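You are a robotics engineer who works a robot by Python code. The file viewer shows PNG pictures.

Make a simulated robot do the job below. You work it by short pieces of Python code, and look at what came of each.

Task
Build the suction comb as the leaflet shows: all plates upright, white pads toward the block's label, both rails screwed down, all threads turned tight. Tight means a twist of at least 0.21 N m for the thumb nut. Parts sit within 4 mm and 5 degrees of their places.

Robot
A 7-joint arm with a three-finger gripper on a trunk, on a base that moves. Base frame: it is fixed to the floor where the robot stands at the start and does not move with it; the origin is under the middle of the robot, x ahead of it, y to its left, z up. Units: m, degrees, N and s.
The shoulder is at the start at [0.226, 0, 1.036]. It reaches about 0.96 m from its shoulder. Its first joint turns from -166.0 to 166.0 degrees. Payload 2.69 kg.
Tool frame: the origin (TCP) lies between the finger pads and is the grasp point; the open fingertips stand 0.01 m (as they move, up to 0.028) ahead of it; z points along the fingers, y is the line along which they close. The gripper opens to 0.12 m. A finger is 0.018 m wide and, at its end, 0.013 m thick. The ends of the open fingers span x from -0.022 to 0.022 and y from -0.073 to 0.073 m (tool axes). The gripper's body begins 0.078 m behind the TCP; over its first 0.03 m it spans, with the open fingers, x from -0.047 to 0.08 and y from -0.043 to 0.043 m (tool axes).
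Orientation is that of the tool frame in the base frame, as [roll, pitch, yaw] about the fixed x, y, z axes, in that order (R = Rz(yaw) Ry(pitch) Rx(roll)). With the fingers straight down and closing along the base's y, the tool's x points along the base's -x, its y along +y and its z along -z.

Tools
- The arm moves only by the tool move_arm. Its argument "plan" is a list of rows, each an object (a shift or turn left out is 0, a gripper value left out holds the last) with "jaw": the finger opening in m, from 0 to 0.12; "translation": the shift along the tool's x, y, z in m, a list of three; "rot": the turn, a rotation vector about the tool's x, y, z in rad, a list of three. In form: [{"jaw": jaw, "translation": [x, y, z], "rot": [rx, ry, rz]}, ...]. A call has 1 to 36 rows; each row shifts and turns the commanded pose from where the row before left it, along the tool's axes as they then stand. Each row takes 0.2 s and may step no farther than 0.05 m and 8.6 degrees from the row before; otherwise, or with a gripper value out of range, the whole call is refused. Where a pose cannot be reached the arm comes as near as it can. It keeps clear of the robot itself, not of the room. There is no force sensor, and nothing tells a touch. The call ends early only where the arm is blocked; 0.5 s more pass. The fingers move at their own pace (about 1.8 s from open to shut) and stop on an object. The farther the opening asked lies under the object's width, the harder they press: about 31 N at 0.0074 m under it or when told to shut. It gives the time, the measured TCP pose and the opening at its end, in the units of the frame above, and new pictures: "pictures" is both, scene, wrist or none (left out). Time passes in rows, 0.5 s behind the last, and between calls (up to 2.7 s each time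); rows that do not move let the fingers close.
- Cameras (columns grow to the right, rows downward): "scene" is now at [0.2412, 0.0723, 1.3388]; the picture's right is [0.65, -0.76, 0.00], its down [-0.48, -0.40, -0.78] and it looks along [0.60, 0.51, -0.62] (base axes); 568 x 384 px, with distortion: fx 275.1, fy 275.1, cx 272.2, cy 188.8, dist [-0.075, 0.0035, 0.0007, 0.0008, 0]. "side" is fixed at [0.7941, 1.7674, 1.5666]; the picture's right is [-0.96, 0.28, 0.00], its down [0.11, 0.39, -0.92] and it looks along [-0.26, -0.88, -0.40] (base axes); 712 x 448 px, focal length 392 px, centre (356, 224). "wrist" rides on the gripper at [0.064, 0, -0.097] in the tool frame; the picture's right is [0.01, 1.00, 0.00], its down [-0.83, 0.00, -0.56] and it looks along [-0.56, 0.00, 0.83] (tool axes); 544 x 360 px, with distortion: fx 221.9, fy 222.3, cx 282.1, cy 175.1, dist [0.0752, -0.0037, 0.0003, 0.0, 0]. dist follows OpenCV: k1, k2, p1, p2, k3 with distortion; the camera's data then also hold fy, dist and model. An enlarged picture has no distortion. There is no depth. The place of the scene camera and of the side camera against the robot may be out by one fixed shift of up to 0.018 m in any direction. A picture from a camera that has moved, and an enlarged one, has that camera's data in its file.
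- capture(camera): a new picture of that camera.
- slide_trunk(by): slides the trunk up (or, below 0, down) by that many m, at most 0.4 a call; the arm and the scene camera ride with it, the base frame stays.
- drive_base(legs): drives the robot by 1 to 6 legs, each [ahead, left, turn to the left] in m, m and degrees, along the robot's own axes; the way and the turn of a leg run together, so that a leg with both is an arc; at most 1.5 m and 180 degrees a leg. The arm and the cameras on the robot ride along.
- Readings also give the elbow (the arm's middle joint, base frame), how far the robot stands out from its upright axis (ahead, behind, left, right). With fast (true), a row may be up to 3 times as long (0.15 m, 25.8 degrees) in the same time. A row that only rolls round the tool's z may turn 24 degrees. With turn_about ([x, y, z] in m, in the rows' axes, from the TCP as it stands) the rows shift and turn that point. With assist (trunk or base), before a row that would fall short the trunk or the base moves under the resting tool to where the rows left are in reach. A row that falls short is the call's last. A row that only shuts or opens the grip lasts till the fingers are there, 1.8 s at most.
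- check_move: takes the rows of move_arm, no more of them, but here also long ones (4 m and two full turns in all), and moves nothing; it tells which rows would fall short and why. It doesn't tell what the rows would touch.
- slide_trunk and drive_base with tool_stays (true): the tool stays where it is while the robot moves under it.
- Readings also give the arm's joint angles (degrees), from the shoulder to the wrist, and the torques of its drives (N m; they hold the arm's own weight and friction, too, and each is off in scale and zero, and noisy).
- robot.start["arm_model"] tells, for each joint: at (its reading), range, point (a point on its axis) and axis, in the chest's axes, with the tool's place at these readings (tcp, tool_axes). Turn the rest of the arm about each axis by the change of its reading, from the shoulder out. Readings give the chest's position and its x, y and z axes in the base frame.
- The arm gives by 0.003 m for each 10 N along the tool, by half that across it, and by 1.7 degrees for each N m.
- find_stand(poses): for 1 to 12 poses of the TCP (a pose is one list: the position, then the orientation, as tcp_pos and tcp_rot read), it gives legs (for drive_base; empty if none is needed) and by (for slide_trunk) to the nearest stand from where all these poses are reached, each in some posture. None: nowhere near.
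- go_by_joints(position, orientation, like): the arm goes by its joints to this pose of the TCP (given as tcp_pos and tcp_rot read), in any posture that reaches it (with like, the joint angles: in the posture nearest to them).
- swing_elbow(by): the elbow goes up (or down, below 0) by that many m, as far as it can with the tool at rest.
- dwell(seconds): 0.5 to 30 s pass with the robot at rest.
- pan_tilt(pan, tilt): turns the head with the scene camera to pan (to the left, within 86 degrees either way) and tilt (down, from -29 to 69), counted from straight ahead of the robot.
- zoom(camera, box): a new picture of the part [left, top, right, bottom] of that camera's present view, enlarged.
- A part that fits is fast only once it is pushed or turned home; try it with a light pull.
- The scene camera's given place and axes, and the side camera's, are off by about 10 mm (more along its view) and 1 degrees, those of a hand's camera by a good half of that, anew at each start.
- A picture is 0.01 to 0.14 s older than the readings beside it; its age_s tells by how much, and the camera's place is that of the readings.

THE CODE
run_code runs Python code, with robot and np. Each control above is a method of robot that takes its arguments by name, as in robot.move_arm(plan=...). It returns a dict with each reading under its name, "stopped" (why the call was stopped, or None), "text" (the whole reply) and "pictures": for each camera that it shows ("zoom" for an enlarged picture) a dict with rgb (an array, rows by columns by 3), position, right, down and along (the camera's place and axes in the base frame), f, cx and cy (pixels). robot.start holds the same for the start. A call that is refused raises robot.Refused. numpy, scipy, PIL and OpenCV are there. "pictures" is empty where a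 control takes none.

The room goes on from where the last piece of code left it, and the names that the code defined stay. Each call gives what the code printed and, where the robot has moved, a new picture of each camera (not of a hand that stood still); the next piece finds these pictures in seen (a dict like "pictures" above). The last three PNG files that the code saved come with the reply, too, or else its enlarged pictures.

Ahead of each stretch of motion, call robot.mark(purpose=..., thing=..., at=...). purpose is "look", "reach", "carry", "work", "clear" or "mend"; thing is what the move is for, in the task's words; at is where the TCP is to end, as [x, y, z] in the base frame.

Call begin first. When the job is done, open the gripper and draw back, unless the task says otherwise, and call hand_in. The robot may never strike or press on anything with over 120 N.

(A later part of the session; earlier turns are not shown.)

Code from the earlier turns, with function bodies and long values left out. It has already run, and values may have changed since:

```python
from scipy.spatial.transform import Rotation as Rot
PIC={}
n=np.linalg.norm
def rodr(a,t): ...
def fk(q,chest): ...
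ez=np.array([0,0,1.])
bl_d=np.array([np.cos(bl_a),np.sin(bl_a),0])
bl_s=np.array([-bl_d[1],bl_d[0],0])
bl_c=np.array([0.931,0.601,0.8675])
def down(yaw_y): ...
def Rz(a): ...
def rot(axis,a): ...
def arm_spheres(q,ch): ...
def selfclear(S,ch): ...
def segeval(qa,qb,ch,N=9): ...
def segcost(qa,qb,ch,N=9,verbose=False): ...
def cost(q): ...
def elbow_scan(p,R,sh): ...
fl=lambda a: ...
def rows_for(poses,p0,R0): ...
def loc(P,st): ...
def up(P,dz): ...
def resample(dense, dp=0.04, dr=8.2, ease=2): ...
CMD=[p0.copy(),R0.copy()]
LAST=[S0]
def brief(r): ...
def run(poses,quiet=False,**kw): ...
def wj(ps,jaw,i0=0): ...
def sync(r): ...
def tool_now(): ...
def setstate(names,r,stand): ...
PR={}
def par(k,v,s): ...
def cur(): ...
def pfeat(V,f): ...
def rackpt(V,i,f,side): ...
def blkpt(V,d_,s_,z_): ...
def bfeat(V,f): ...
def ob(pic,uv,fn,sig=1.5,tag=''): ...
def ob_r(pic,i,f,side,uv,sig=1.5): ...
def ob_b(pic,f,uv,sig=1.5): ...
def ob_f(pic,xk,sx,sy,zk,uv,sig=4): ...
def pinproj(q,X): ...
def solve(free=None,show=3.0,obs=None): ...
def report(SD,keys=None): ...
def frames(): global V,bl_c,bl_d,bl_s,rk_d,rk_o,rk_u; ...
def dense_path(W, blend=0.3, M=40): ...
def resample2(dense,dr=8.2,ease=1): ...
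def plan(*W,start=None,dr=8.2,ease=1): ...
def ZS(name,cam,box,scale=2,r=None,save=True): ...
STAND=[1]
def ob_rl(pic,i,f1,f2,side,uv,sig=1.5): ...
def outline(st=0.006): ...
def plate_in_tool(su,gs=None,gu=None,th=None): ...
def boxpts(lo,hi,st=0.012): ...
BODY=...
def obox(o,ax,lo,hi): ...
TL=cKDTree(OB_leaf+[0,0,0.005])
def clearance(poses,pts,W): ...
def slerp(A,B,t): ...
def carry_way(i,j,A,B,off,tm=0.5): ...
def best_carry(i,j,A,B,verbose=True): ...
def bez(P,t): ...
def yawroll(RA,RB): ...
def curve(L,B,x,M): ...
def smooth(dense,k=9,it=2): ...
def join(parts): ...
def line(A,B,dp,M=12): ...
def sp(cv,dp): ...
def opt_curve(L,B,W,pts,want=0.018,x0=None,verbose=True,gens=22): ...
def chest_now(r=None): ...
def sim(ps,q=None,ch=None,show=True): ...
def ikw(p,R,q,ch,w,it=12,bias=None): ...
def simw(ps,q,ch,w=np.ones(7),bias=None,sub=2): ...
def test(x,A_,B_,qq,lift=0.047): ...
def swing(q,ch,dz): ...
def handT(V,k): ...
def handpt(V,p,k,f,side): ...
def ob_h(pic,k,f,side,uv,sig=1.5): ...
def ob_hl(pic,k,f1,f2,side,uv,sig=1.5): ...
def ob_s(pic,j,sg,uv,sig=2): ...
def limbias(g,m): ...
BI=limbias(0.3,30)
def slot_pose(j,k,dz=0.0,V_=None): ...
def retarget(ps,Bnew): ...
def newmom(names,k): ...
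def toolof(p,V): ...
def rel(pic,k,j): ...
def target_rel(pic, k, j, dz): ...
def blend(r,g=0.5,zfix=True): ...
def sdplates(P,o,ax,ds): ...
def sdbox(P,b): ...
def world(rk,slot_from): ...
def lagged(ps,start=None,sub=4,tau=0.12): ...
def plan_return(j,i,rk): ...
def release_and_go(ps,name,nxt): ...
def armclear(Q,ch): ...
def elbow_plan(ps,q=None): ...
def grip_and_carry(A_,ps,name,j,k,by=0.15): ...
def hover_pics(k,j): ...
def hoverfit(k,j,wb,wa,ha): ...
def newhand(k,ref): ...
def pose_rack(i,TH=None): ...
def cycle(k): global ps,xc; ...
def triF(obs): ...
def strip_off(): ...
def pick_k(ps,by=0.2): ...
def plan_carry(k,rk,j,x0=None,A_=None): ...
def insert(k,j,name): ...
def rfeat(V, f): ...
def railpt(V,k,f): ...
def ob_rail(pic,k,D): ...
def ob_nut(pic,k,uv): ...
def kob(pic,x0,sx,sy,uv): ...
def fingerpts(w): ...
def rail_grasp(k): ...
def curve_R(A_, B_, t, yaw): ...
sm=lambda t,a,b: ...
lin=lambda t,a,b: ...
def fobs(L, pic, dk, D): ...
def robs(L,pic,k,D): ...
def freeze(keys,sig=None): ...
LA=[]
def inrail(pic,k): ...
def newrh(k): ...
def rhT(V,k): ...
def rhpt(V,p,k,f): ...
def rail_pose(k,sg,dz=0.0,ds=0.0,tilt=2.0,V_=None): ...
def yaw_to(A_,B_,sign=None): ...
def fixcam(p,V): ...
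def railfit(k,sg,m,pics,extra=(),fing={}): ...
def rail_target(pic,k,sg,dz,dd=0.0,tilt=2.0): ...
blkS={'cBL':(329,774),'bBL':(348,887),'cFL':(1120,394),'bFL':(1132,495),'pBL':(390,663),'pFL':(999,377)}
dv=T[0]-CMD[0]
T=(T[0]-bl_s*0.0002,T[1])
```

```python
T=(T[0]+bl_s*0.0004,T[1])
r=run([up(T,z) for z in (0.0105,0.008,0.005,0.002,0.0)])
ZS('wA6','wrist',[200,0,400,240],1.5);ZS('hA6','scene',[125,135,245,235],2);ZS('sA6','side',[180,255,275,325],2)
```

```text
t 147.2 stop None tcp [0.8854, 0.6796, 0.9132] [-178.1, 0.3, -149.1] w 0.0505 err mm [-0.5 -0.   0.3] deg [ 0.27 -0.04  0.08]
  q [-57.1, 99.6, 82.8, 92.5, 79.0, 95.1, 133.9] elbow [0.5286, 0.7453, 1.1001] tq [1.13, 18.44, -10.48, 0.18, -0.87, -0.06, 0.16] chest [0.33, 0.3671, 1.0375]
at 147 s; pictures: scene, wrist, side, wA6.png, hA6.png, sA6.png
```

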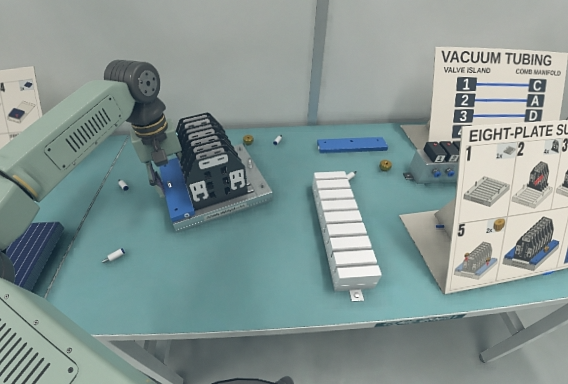

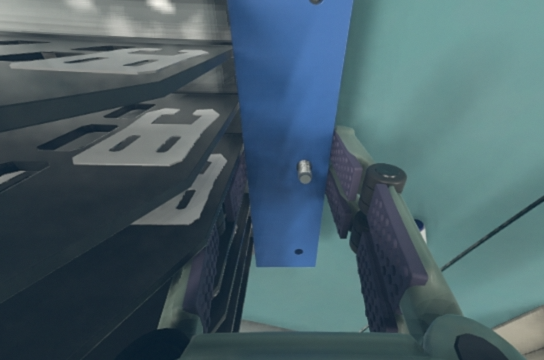

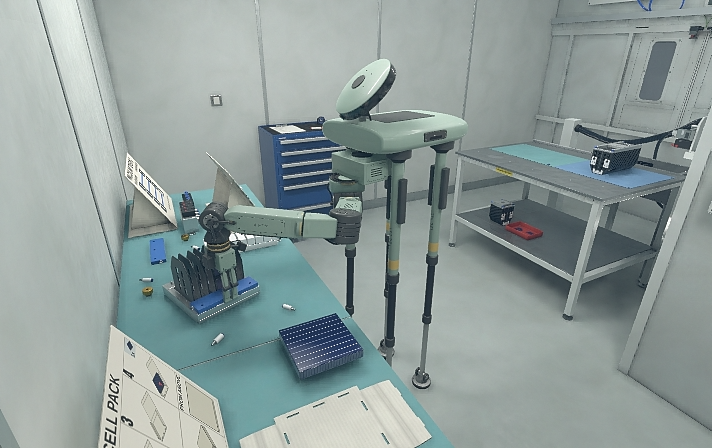

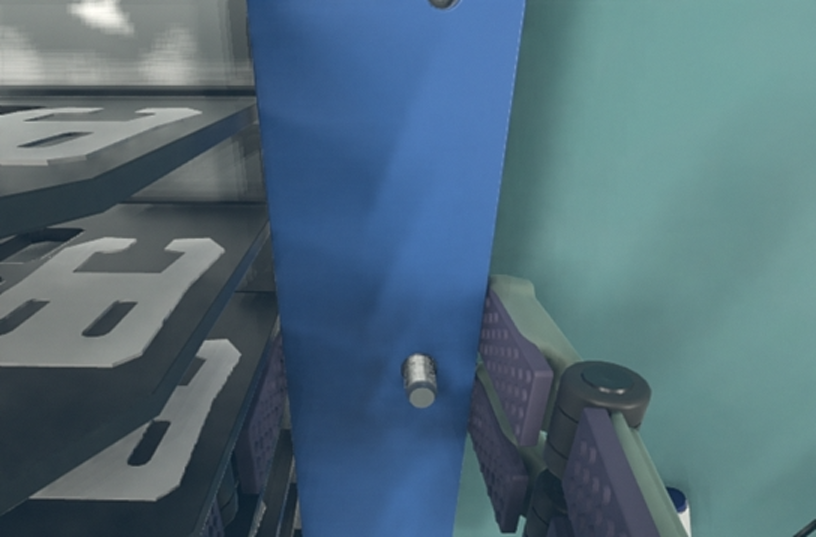

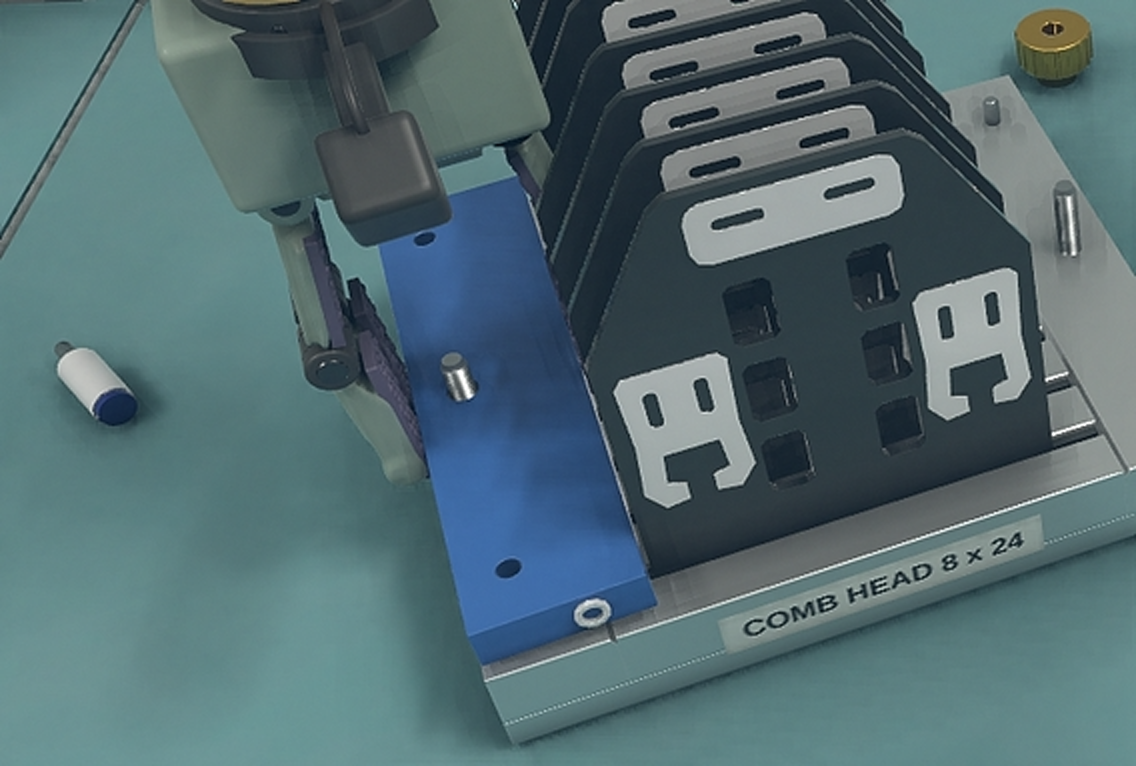

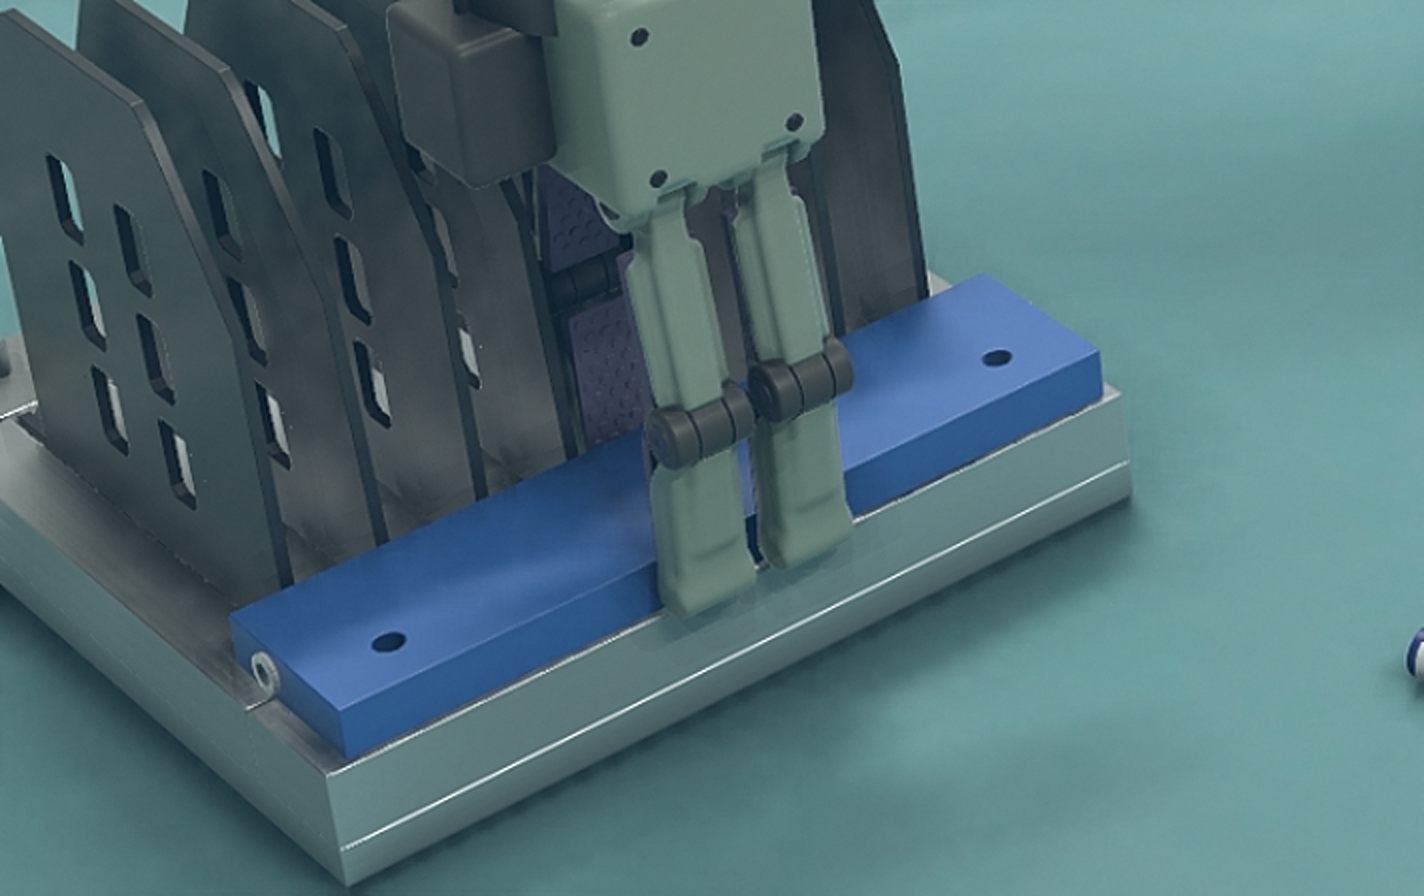

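```python
def armclear(Q,ch):
    W_={k:v for k,v in world([],0).items() if k in('table','cells','bplates','rack')};m=(9,)
    for i,q in enumerate(Q):
        S=arm_spheres(q,ch)[0][2:14];S[:,3]-=0.005
        for k,b in W_.items():
            d=(sdbox(S[:,:3],b)-S[:,3]).min()
            if d<m[0]:m=(round(float(d),3),k,i)
        d=(TL.query(S[:,:3])[0]-S[:,3]).min()
        if d<m[0]:m=(round(float(d),3),'leaf',i)
    return m
def railbox(sg): return obox(bl_c+bl_s*sg*0.09,[bl_d,bl_s,ez],[-.1,-.025,0],[.1,.025,.0135])
def show(ps,q=None,ch=None,st=4):
    ch=ch or chest_now();Q=simw(ps,np.array(LAST[0]['joint angles']) if q is None else q,ch,bias=BI);print('arm',armclear(Q,ch))
    for P,q in list(zip(ps,Q))[::st]+[(ps[-1],Q[-1])]:print(P[0].round(3),q.round(),fk(q,ch)[2][3].round(2),round(n(fk(q,ch)[0]-P[0]),3))
    return Q[-1]
blend(LAST[0],0.5)
A_=(CMD[0].copy(),CMD[1].copy());DV=np.array([0.107,-0.089,0])
G=rail_grasp('railB');G=(G[0]+ez*0.0015,G[1])
O1=up(A_,0.014);O2=(A_[0]+bl_s*0.028+ez*0.045,A_[1]);O3=(A_[0]+bl_s*0.03+ez*0.15,rodr(ez,np.radians(20))@A_[1])
M1=(np.array([0.93,0.54,1.075]),down(121+135))
fR=curve_R(O3,M1,0,115)
cv=[(bez([O3[0],O3[0]+ez*0.025,M1[0]+[-0.02,0.05,0.005],M1[0]],t),fR(t,t)) for t in np.linspace(0,1,50)]
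ps1=resample2(dense_path([(A_[0],A_[1],.01),(O1[0],O1[1],0.008,0.003),(O2[0],O2[1],0.015,0.012),(O3[0],O3[1],0.035)])+sp(cv,0.035),ease=1)
W_=world([],0);W_['railL']=railbox(1);lg=lagged(ps1)
print(len(ps1),clearance(lg[:24],np.vstack([fingerpts(0.056),BODY]),W_),clearance(lg[24:],np.vstack([fingerpts(0.068),BODY]),W_))
q=show(ps1)
ch2=(chest_now()[0]+DV,chest_now()[1]);M2=(M1[0]+DV,M1[1]);H=up(G,0.04);fR=curve_R(M2,H,0,yaw_to(M2,H,1))
cv=[(bez([M2[0],M2[0]+[0.05,-0.08,0],H[0]+ez*0.09,H[0]],t),fR(t,lin(t,0,0.93))) for t in np.linspace(0,1,50)]
ps2=resample2(sp(cv,0.035)+line(H,up(G,0.004),0.014),ease=2);print(len(ps2),clearance(lagged(ps2,M2),np.vstack([fingerpts(0.068),BODY]),W_));q=show(ps2,q,ch2)
print(robot.check_move(plan=rows_for(ps1,*CMD))['text'])
```

```text
23 {'bplates': (-0.0003, 15), 'railL': (0.0019, 7), 'block': (0.0038, 0), 'stud1': (0.013, 4)} {'bplates': (0.0075, 0), 'stud1': (0.055, 0), 'railL': (0.068, 0), 'block': (0.0815, 0)}
arm (0.099, 'bplates', 18)
[0.886 0.68  0.917] [-57. 100.  83.  92.  78.  95. 134.] [0.53 0.74 1.11] 0.0
[0.872 0.703 0.962] [-59. 105.  81.  89.  74.  97. 137.] [0.51 0.74 1.13] 0.0
[0.871 0.704 1.068] [-57. 114.  77.  80.  67. 104. 114.] [0.52 0.72 1.19] 0.0
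[0.882 0.672 1.079] [-55. 117.  78.  81.  65. 104.  79.] [0.53 0.7  1.21] 0.0
[0.902 0.615 1.08 ] [-49. 118.  79.  82.  64. 103.  40.] [0.56 0.69 1.21] 0.0
[0.923 0.557 1.077] [-42. 118.  79.  82.  63. 103.   2.] [0.59 0.67 1.21] 0.0
[0.93  0.54  1.075] [-40. 118.  79.  81.  64. 104. -12.] [0.61 0.66 1.21] 0.0
19 {'table': (0.0104, 83), 'bplates': (0.1135, 0), 'rack': (0.1242, 83), 'leaf': (0.1388, 66)}
arm (0.069, 'bplates', 18)
[1.04  0.446 1.075] [-39. 117.  79.  81.  64. 104. -16.] [0.72 0.57 1.21] 0.0
[1.077 0.38  1.062] [-28. 117.  82.  76.  65. 103. -50.] [0.76 0.53 1.2 ] 0.0
[1.114 0.309 1.027] [-16. 114.  87.  71.  68. 100. -88.] [0.81 0.49 1.19] 0.0
[1.139 0.257 0.973] [  -9.  110.   91.   68.   71.   96. -123.] [0.84 0.46 1.16] 0.0
[1.145 0.243 0.901] [  -8.  103.   93.   71.   76.   91. -142.] [0.85 0.46 1.12] 0.0
[1.145 0.243 0.887] [  -8.  102.   93.   72.   78.   91. -142.] [0.85 0.46 1.11] 0.0
every row is in reach
at 147 s; pictures: scene, wrist, side
```

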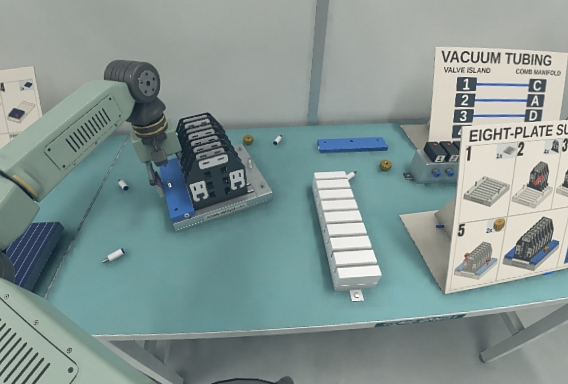

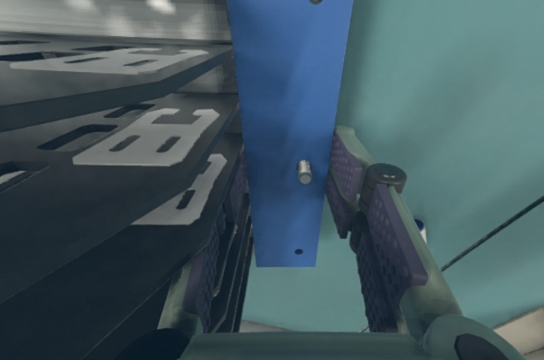

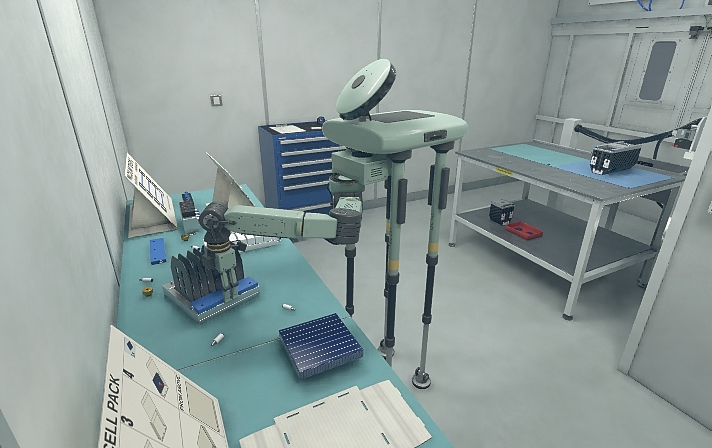

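```python
robot.mark(purpose='clear',thing='near rail',at=fl(O2[0]))
r=run([(CMD[0],CMD[1],0.056)])
robot.mark(purpose='reach',thing='far rail',at=fl(G[0]))
r=run([(P[0],P[1],0.056 if k<9 else 0.068) for k,P in enumerate(ps1)])
ZS('hA7','scene',[150,110,280,235],2);ZS('sA7','side',[160,235,275,325],2)
```

```text
t 148.0 stop None tcp [0.8855, 0.6793, 0.9133] [-178.1, 0.3, -149.1] w 0.0561 err mm [-0.2 -0.3  0.3] deg [ 0.14 -0.02  0.04]
  q [-57.1, 99.6, 82.8, 92.5, 79.0, 95.1, 133.9] elbow [0.5286, 0.7453, 1.1001] tq [-0.51, 17.25, -9.26, -1.13, -0.06, 0.12, 0.14] chest [0.3298, 0.3668, 1.0376]
t 153.2 stop None tcp [0.9296, 0.5405, 1.0742] [-179.9, -0.1, -13.9] w 0.068 err mm [-0.4  0.5 -0.8] deg [ 0.07 -0.12  0.1 ]
  q [-39.8, 118.0, 79.3, 81.5, 63.1, 103.4, -12.0] elbow [0.6055, 0.6631, 1.2093] tq [-0.8, 16.17, -7.83, -2.85, 0.02, 0.01, 0.14] chest [0.3304, 0.3667, 1.0348]
at 153 s; pictures: scene, wrist, side, hA7.png, sA7.png
```

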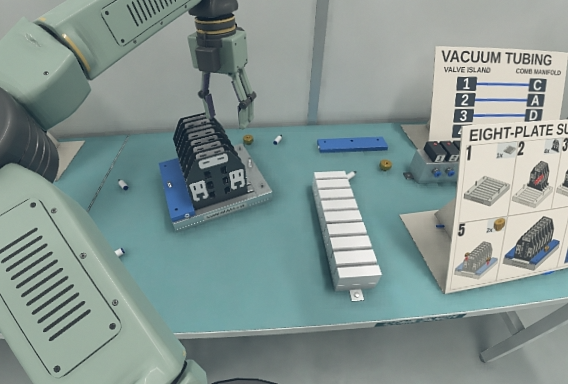

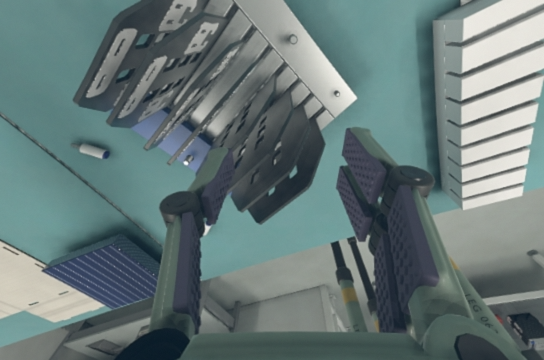

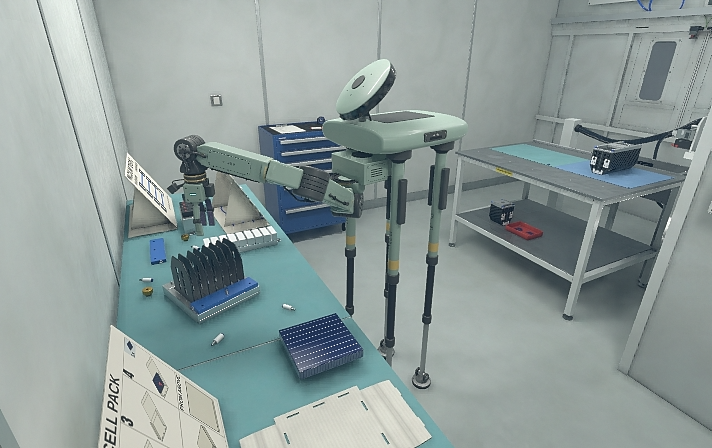

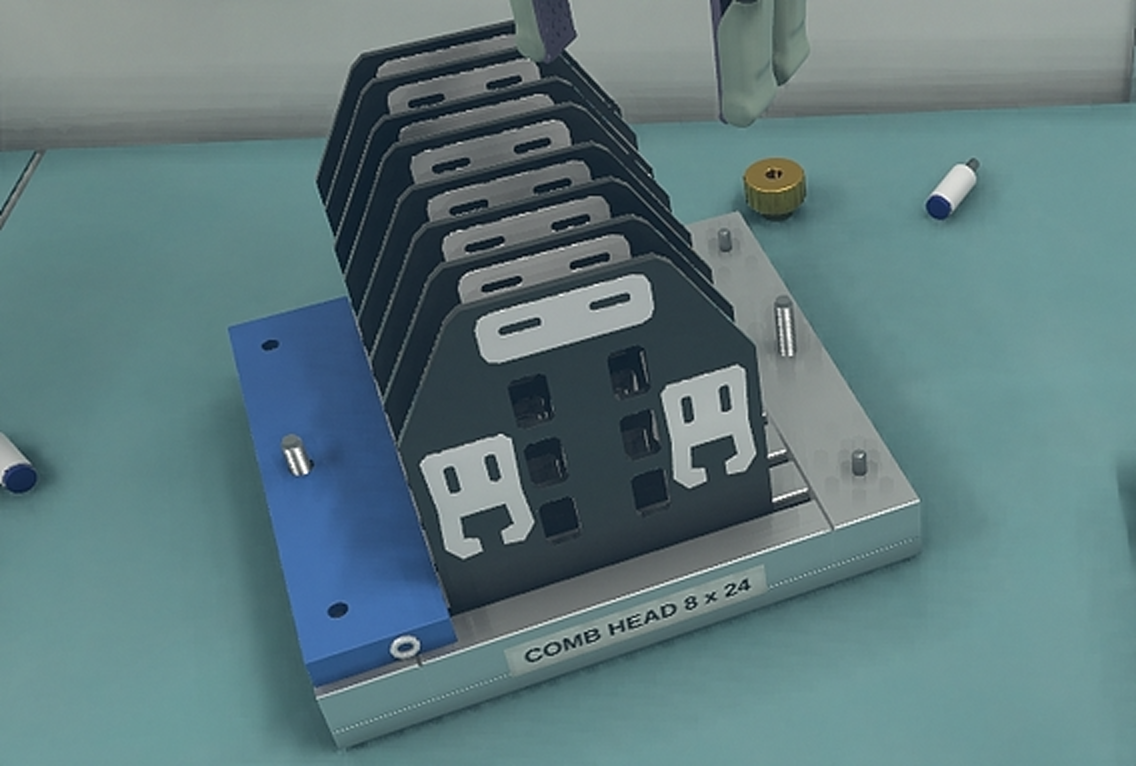

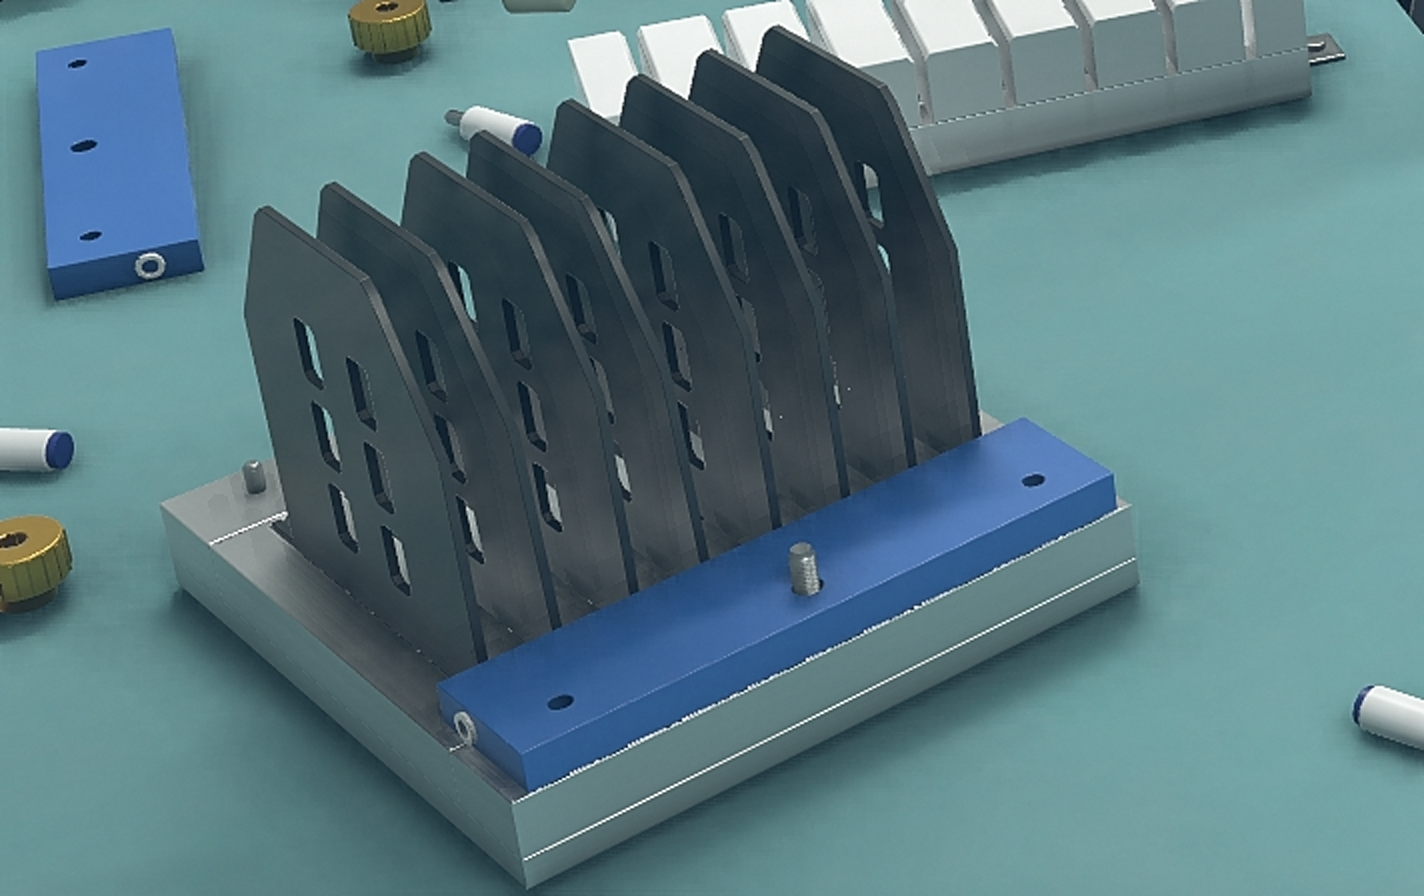

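```python
h=np.arctan2(LAST[0]['chest axes'][0][1],LAST[0]['chest axes'][0][0]);leg=Rz(-np.degrees(h))@DV;print(leg)
robot.mark(purpose='reach',thing='far rail',at=fl(G[0]))
before=LAST[0];eb=np.array(before['tcp_pos'])-CMD[0]
r=robot.drive_base(legs=[[float(leg[0]),float(leg[1]),0]]);print(r['text']);LAST[0]=r;STAND[0]=2;sync(r)
M2=(CMD[0].copy(),CMD[1].copy());H=up(G,0.04);fR=curve_R(M2,H,0,yaw_to(M2,H,1))
cv=[(bez([M2[0],M2[0]+[0.05,-0.08,0],H[0]+ez*0.09,H[0]],t),fR(t,lin(t,0,0.93))) for t in np.linspace(0,1,50)]
ps2=resample2(sp(cv,0.035)+line(H,up(G,0.007),0.014),ease=2);q=show(ps2)
t=robot.check_move(plan=rows_for(ps2,*CMD))['text'];print(t);assert t.startswith('every') and r['stopped'] is None
r=run(ps2)
ZS('wB1','wrist',[130,30,450,300],2.5);ZS('sB1','side',[125,215,205,272],2)
```

```text
[ 0.0667 -0.1222  0.    ]
time: 155.1
tcp_pos: [1.0359, 0.4496, 1.0732]
tcp_rot: [-179.9, -0.1, -14.0]
width: 0.068
joint angles: [-39.8, 118.0, 79.3, 81.6, 63.1, 103.4, -12.0]
joint torques: [-0.17, 16.32, -7.81, -3.07, -0.05, 0.12, 0.09]
elbow: [0.7129, 0.5749, 1.209]
trunk travel left (down, up): [-0.612, 0.001]
robot x, y, heading: [0.3192, 0.2279, 21.5]
stands out: [0.825, 0.306, 0.306, 0.306]
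chest position: [0.4378, 0.2763, 1.0345]
chest axes: [[0.9297, 0.3682, 0.0], [-0.3682, 0.9297, 0.0001], [0.0001, -0.0001, 1.0]]
head pan, tilt: [-13.9, 45.0]
arm (0.069, 'bplates', 18)
[1.039 0.444 1.073] [-39. 117.  79.  81.  64. 104. -15.] [0.72 0.57 1.21] 0.0
[1.076 0.38  1.061] [-28. 117.  82.  77.  65. 103. -50.] [0.76 0.53 1.2 ] 0.0
[1.113 0.31  1.028] [-17. 114.  86.  72.  68. 101. -87.] [0.81 0.49 1.18] 0.0
[1.138 0.258 0.976] [  -9.  110.   90.   69.   71.   97. -122.] [0.84 0.46 1.16] 0.0
[1.145 0.243 0.904] [  -8.  104.   93.   71.   76.   92. -142.] [0.85 0.45 1.12] 0.0
[1.145 0.243 0.89 ] [  -8.  102.   93.   72.   77.   91. -142.] [0.85 0.46 1.11] 0.0
every row is in reach
t 159.8 stop None tcp [1.1458, 0.244, 0.8903] [-179.7, -0.1, 100.1] w 0.068 err mm [0.5 1.2 0.3] deg [ 0.05  0.31 -0.17]
  q [-6.9, 109.3, 103.1, 71.2, 67.4, 84.7, -139.5] elbow [0.8501, 0.4491, 1.1474] tq [-0.41, 21.18, -7.9, -2.73, 0.02, 0.0, 0.14] chest [0.438, 0.2761, 1.0343]
at 160 s; pictures: scene, wrist, side, wB1.png, sB1.png
```

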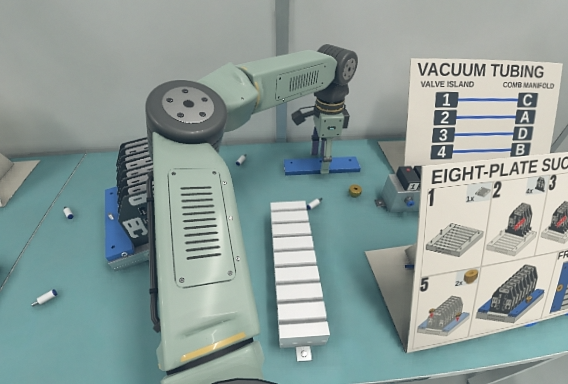

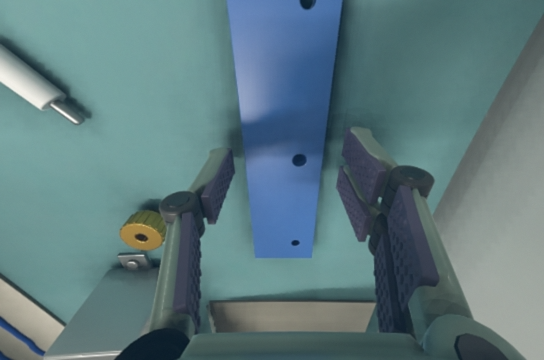

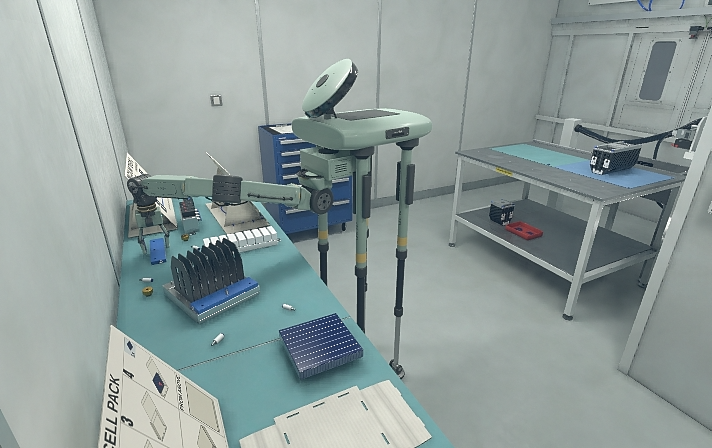

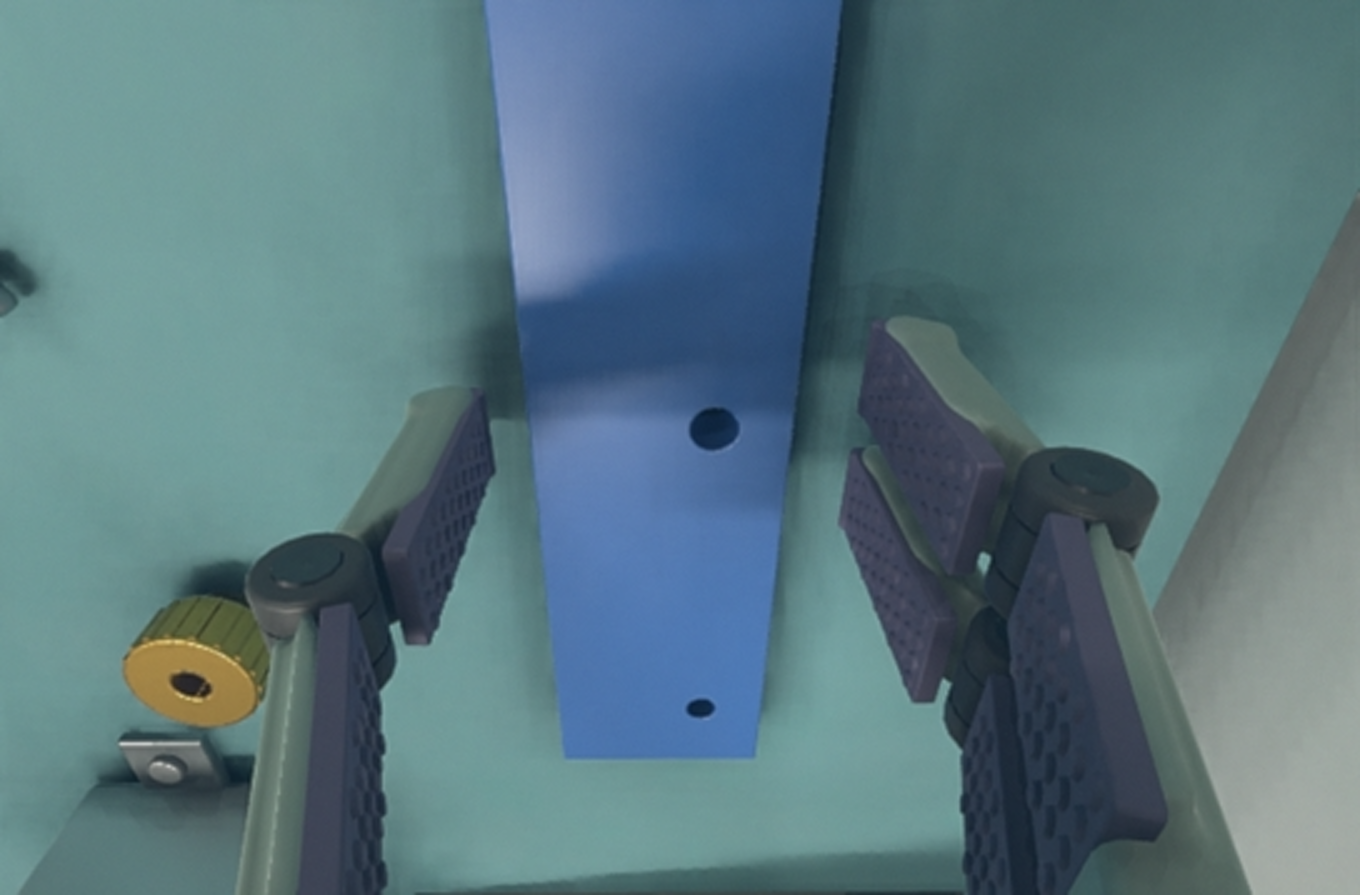

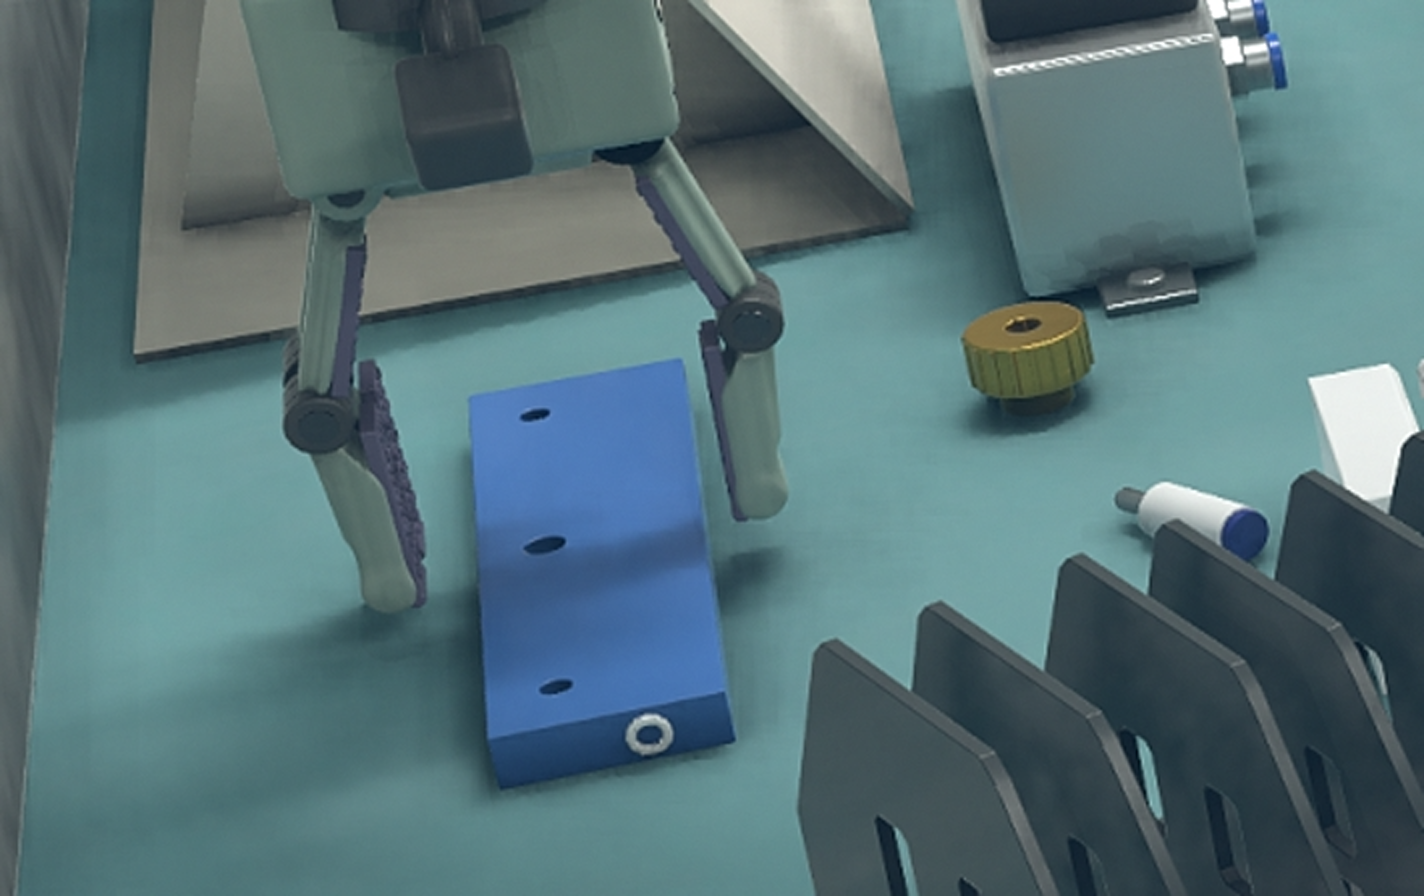

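```python
import inspect
print([k for k in PR if not k.startswith(('mt','mh','ms','hand'))])
ZS('hB1','scene',[270,115,390,205],2)
```

```text
['scene_t', 'scene_r', 'side_t', 'side_r', 'wrist_t', 'wrist_r', 'shift', 'st0', 'rack', 'rpitch', 'blk', 'hb', 'ht', 'ut', 'us', 'H', 'htip', 'th', 'bw', 'bl', 'bh', 'ss', 'pd', 'ph', 'sh', 'ztip', 'zrear', 'pado', 'fx1', 'fx2', 'fx0', 'pl0', 'pl1', 'pl2', 'pl3', 'pl4', 'pl5', 'pl6', 'pl7', 'sl', 'bp', 'rl', 'ro', 'ri', 'rt', 'railA', 'railB', 'nut1', 'nut2', 'kz', 'ky', 'kL', 'dz68', 'rhA', 'dz50']
at 160 s; pictures: hB1.png
```

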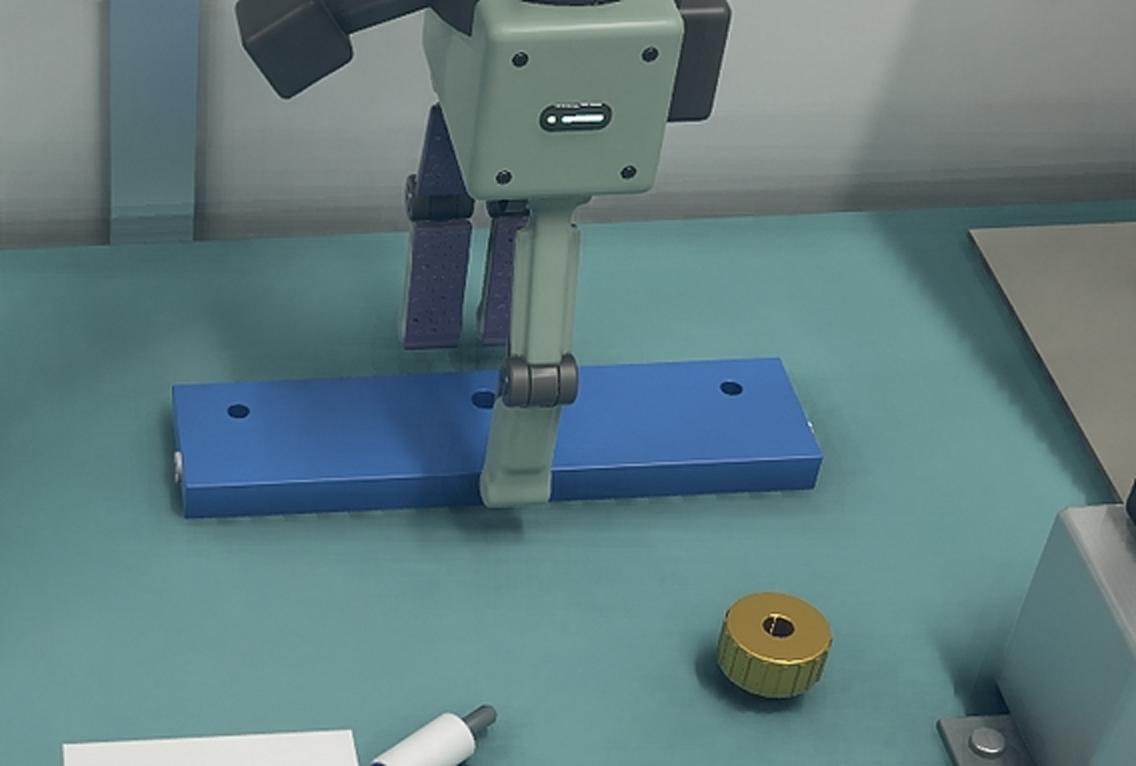

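```python
ZS('hB2','scene',[284,128,364,182],2)
print([(o[0],o[1],o[4]) for o in LA])
print({k:np.round(cur()[k],4) for k in ['ztip','zrear','pado','fx0','fx1','fx2','dz68','dz50','kz','ky','kL','st0','rl','ro','ri','rt','pd','ss','sh','ph']})
```

```text
[('wA1', array([487., 391.]), 'tfx01'), ('wA1', array([497., 470.]), 'tfx0-1'), ('wA1', array([871., 323.]), 'tfx21'), ('wA1', array([857., 414.]), 'tfx11'), ('wA1', array([849., 450.]), 'tfx1-1'), ('wA1', array([838., 524.]), 'tfx2-1'), ('wA1', array([410., 547.]), 'rfx01'), ('wA1', array([430., 643.]), 'rfx0-1'), ('wA1', array([981., 464.]), 'rfx21'), ('wA1', array([950., 573.]), 'rfx11'), ('wA1', array([938., 619.]), 'rfx1-1'), ('wA1', array([912., 701.]), 'rfx2-1'), ('wA1', array([1090.,  472.]), 'k0.0131'), ('wA1', array([309., 566.]), 'k01'), ('wA1', array([730., 430.]), 'railAhC'), ('wA1', array([711., 714.]), 'railAhR'), ('wA1', array([573., 765.]), 'railAiR'), ('wA1', array([766., 765.]), 'railAoR'), ('wA1', array([504.,  10.]), 'railAedge'), ('wA1', array([863.,  10.]), 'railAedge'), ('hA1', array([888., 376.]), 'tfx2-1'), ('hA1', array([797., 380.]), 'tfx1-1'), ('hA1', array([752., 385.]), 'tfx11'), ('hA1', array([662., 388.]), 'tfx21'), ('hA1', array([603., 714.]), 'k0-1'), ('hA1', array([827., 183.]), 'k-0.013-1'), ('hA1', array([738., 498.]), 'railAhC'), ('hA1', array([1161.,  472.]), 'railAhR'), ('hA1', array([1275.,  394.]), 'railAoR'), ('hA1', array([1243.,  657.]), 'railAiR'), ('hA1', array([125., 726.]), 'railAiL'), ('hA1', array([1256.,  683.]), 'railAiRb'), ('hA1', array([159., 752.]), 'railAiLb'), ('sA1', array([851., 493.]), 'tfx01'), ('sA1', array([816., 455.]), 'tfx0-1'), ('sA1', array([556., 607.]), 'tfx21'), ('sA1', array([479., 408.]), 'k0.0131'), ('sA1', array([895., 266.]), 'k01'), ('sA1',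 array([628., 522.]), 'railAhC'), ('sA1', array([768., 720.]), 'railAhL'), ('sA1', array([735., 792.]), 'railAoL'), ('sA1', array([973., 725.]), 'railAiL'), ('sA1', array([624., 268.]), 'railAiR'), ('sA1', array([740., 850.]), 'railAoLb'), ('sA1', array([974., 782.]), 'railAiLb')]
{'ztip': np.float64(0.0271), 'zrear': np.float64(-0.0203), 'pado': np.float64(0.0015), 'fx0': np.float64(0.0084), 'fx1': np.float64(0.004), 'fx2': np.float64(0.0216), 'dz68': np.float64(0.0004), 'dz50': np.float64(-0.0002), 'kz': np.float64(-0.0234), 'ky': np.float64(0.0132), 'kL': np.float64(0.0102), 'st0': array([ 0.0019,  0.0001, -0.0002, -0.0004]), 'rl': np.float64(0.0998), 'ro': np.float64(0.0147), 'ri': np.float64(0.0352), 'rt': np.float64(0.0135), 'pd': np.float64(0.0801), 'ss': np.float64(0.0999), 'sh': np.float64(0.0271), 'ph': np.float64(0.0095)}
at 160 s; pictures: hB2.png
```

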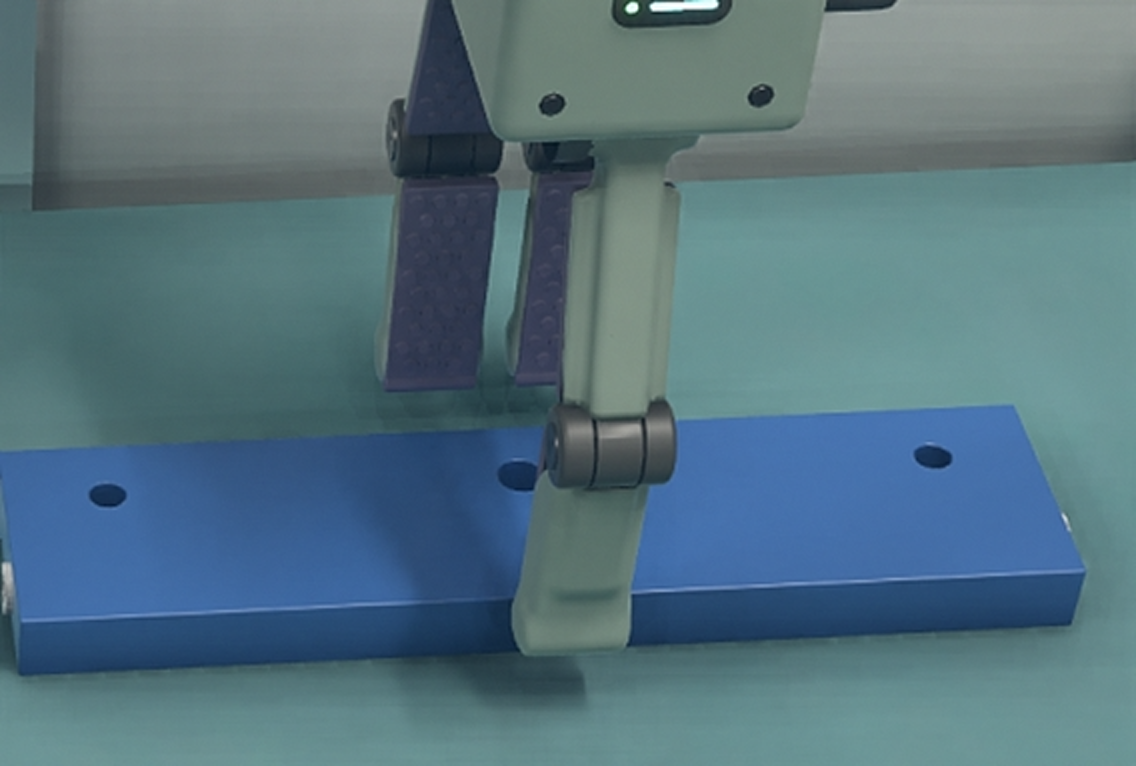

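View /tmp/wB1.png

```text
The path /tmp/wB1.png does not exist. Please provide a valid path.
```

```python
print(PIC['wB1']['stand'],PIC['sB1']['stand'],PIC['hB2']['stand'])
par('st2',[0,0,0,0],np.array([.003,.003,.001,.003]))
newmom(['wB1','sB1','hB2','hB1'],'B1');par('msB1',[0]*3,0.0007);PR['mhB1'][2][:]=0.002
freeze(['railB']);PR['railB'][2]=np.array([.002,.002,.001,.005])
LB=[]
fobs(LB,'wB1','dz68',[('t','fx0',1,-1,(487,391)),('t','fx0',-1,-1,(497,470)),('t','fx2',1,1,(871,323)),('t','fx1',1,1,(857,414)),('t','fx1',-1,1,(849,450)),('t','fx2',-1,1,(838,524))])
robs(LB,'wB1','railB',{'hC':(714,428),'hR':(700,708),'iR':(565,758),'oR':(755,757),('iL','iR'):(485,10),('oL','oR'):(840,10)})
fobs(LB,'hB2','dz68',[('t','fx2',1,1,(385,391)),('t','fx1',1,1,(476,388)),('t','fx1',-1,1,(516,385)),('r','fx2',1,1,(402,181)),('r','fx1',1,1,(497,179)),('k',0,1,-1,(553,442)),('k',0.013,1,1,(394,138))])
robs(LB,'hB2','railB',{'hL':(108,494),'hC':(519,475),'hR':(932,456),'oR':(1014,406),'iR':(1085,571),'iRb':(1073,624),'iL':(21,621),'iLb':(21,674)})
fobs(LB,'sB1','dz68',[('k',0.013,1,1,(319,424)),('k',0,1,-1,(752,324))])
robs(LB,'sB1','railB',{'hC':(544,544),'hL':(555,686),'hR':(535,414),'oL':(490,738),'iL':(724,692),'iR':(683,360),'oR':(469,397),'oLb':(500,788),'iLb':(735,741)})
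SD=solve(['railB','mtB1','mhB1','msB1','st2'],obs=LB,show=1.5);report(SD);inrail('wB1','railB')
import os;print(os.getcwd())
```

```text
2 2 2
rms 1.41
  out wB1 tfx21 [871. 323.] [8.1 2.5]
  out wB1 tfx11 [857. 414.] [ 6.8 -1.7]
  out wB1 tfx1-1 [849. 450.] [ 8.6 -2.3]
  out wB1 tfx2-1 [838. 524.] [ 6.9 -4.9]
  out wB1 railBhC [714. 428.] [0.5 3.2]
  out wB1 railBiR [565. 758.] [ 1.9 -2.5]
  out wB1 railBoR [755. 757.] [-1.5 -1.7]
  out wB1 railBedge [485.  10.] [4.6 0. ]
  out wB1 railBedge [840.  10.] [-2.5  0. ]
  out hB2 tfx11 [476. 388.] [-1.5 -3.4]
  out hB2 rfx21 [402. 181.] [6.5 6.9]
  out hB2 rfx11 [497. 179.] [4.1 5.4]
  out hB2 k01 [553. 442.] [-2.5  4.8]
  out hB2 railBhC [519. 475.] [2.3 0.1]
  out hB2 railBiLb [ 21. 674.] [-2.6  0.5]
  out sB1 k0.0131 [319. 424.] [-3.4  7.5]
  out sB1 k01 [752. 324.] [-4.6  7.5]
  out sB1 railBiR [683. 360.] [-1.1 -2.3]
railB [1155.2  244.3  863.3  178.9] +- [1.  1.4 0.7 1.3]
st2 [ 1.7  0.   0.5 -0.6] +- [1.2 2.  0.7 1.6]
mtB1 [ 0.7 -0.1  0.2  3.5  0.6  1. ] +- [0.6 0.5 0.5 2.3 1.9 1.7]
mhB1 [-0.4  2.3 -0.2] +- [1.1 0.7 1. ]
msB1 [ 0.1  0.3 -0. ] +- [0.4 0.7 0.6]
hL [79.8  6.9 28. ]
hC [-0.3  7.1 27.6]
hR [-80.4   7.3  27.2]
iC [ -0.4 -28.1  27.8]
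oC [-0.3 21.8 27.5]
/workdir/runs/start0
at 160 s; pictures: none, as the robot has not moved
```

```python
R_=CMD[1];T=(CMD[0]+R_@np.array([0.0004,-0.0027,0.0091]),R_)
robot.mark(purpose='reach',thing='far rail',at=fl(T[0]))
a=(CMD[0]+R_@np.array([0.0003,-0.002,0.005]),R_,0.064)
r=run([a,(T[0],T[1],0.058),(T[0],T[1],0.0)])
ZS('wB2','wrist',[130,30,450,300],2.5);ZS('hB3','scene',[284,128,364,182],2)
```

```text
t 161.2 stop None tcp [1.1428, 0.2441, 0.8819] [-179.7, -0.1, 100.1] w 0.0504 err mm [0.2 1.4 1. ] deg [ 0.05  0.31 -0.17]
  q [-7.2, 108.8, 103.5, 72.3, 67.8, 83.8, -140.0] elbow [0.8468, 0.4489, 1.1431] tq [-0.68, 20.8, -7.92, -2.44, 0.13, -0.11, 0.01] chest [0.438, 0.2761, 1.0343]
at 161 s; pictures: scene, wrist, side, wB2.png, hB3.png
```

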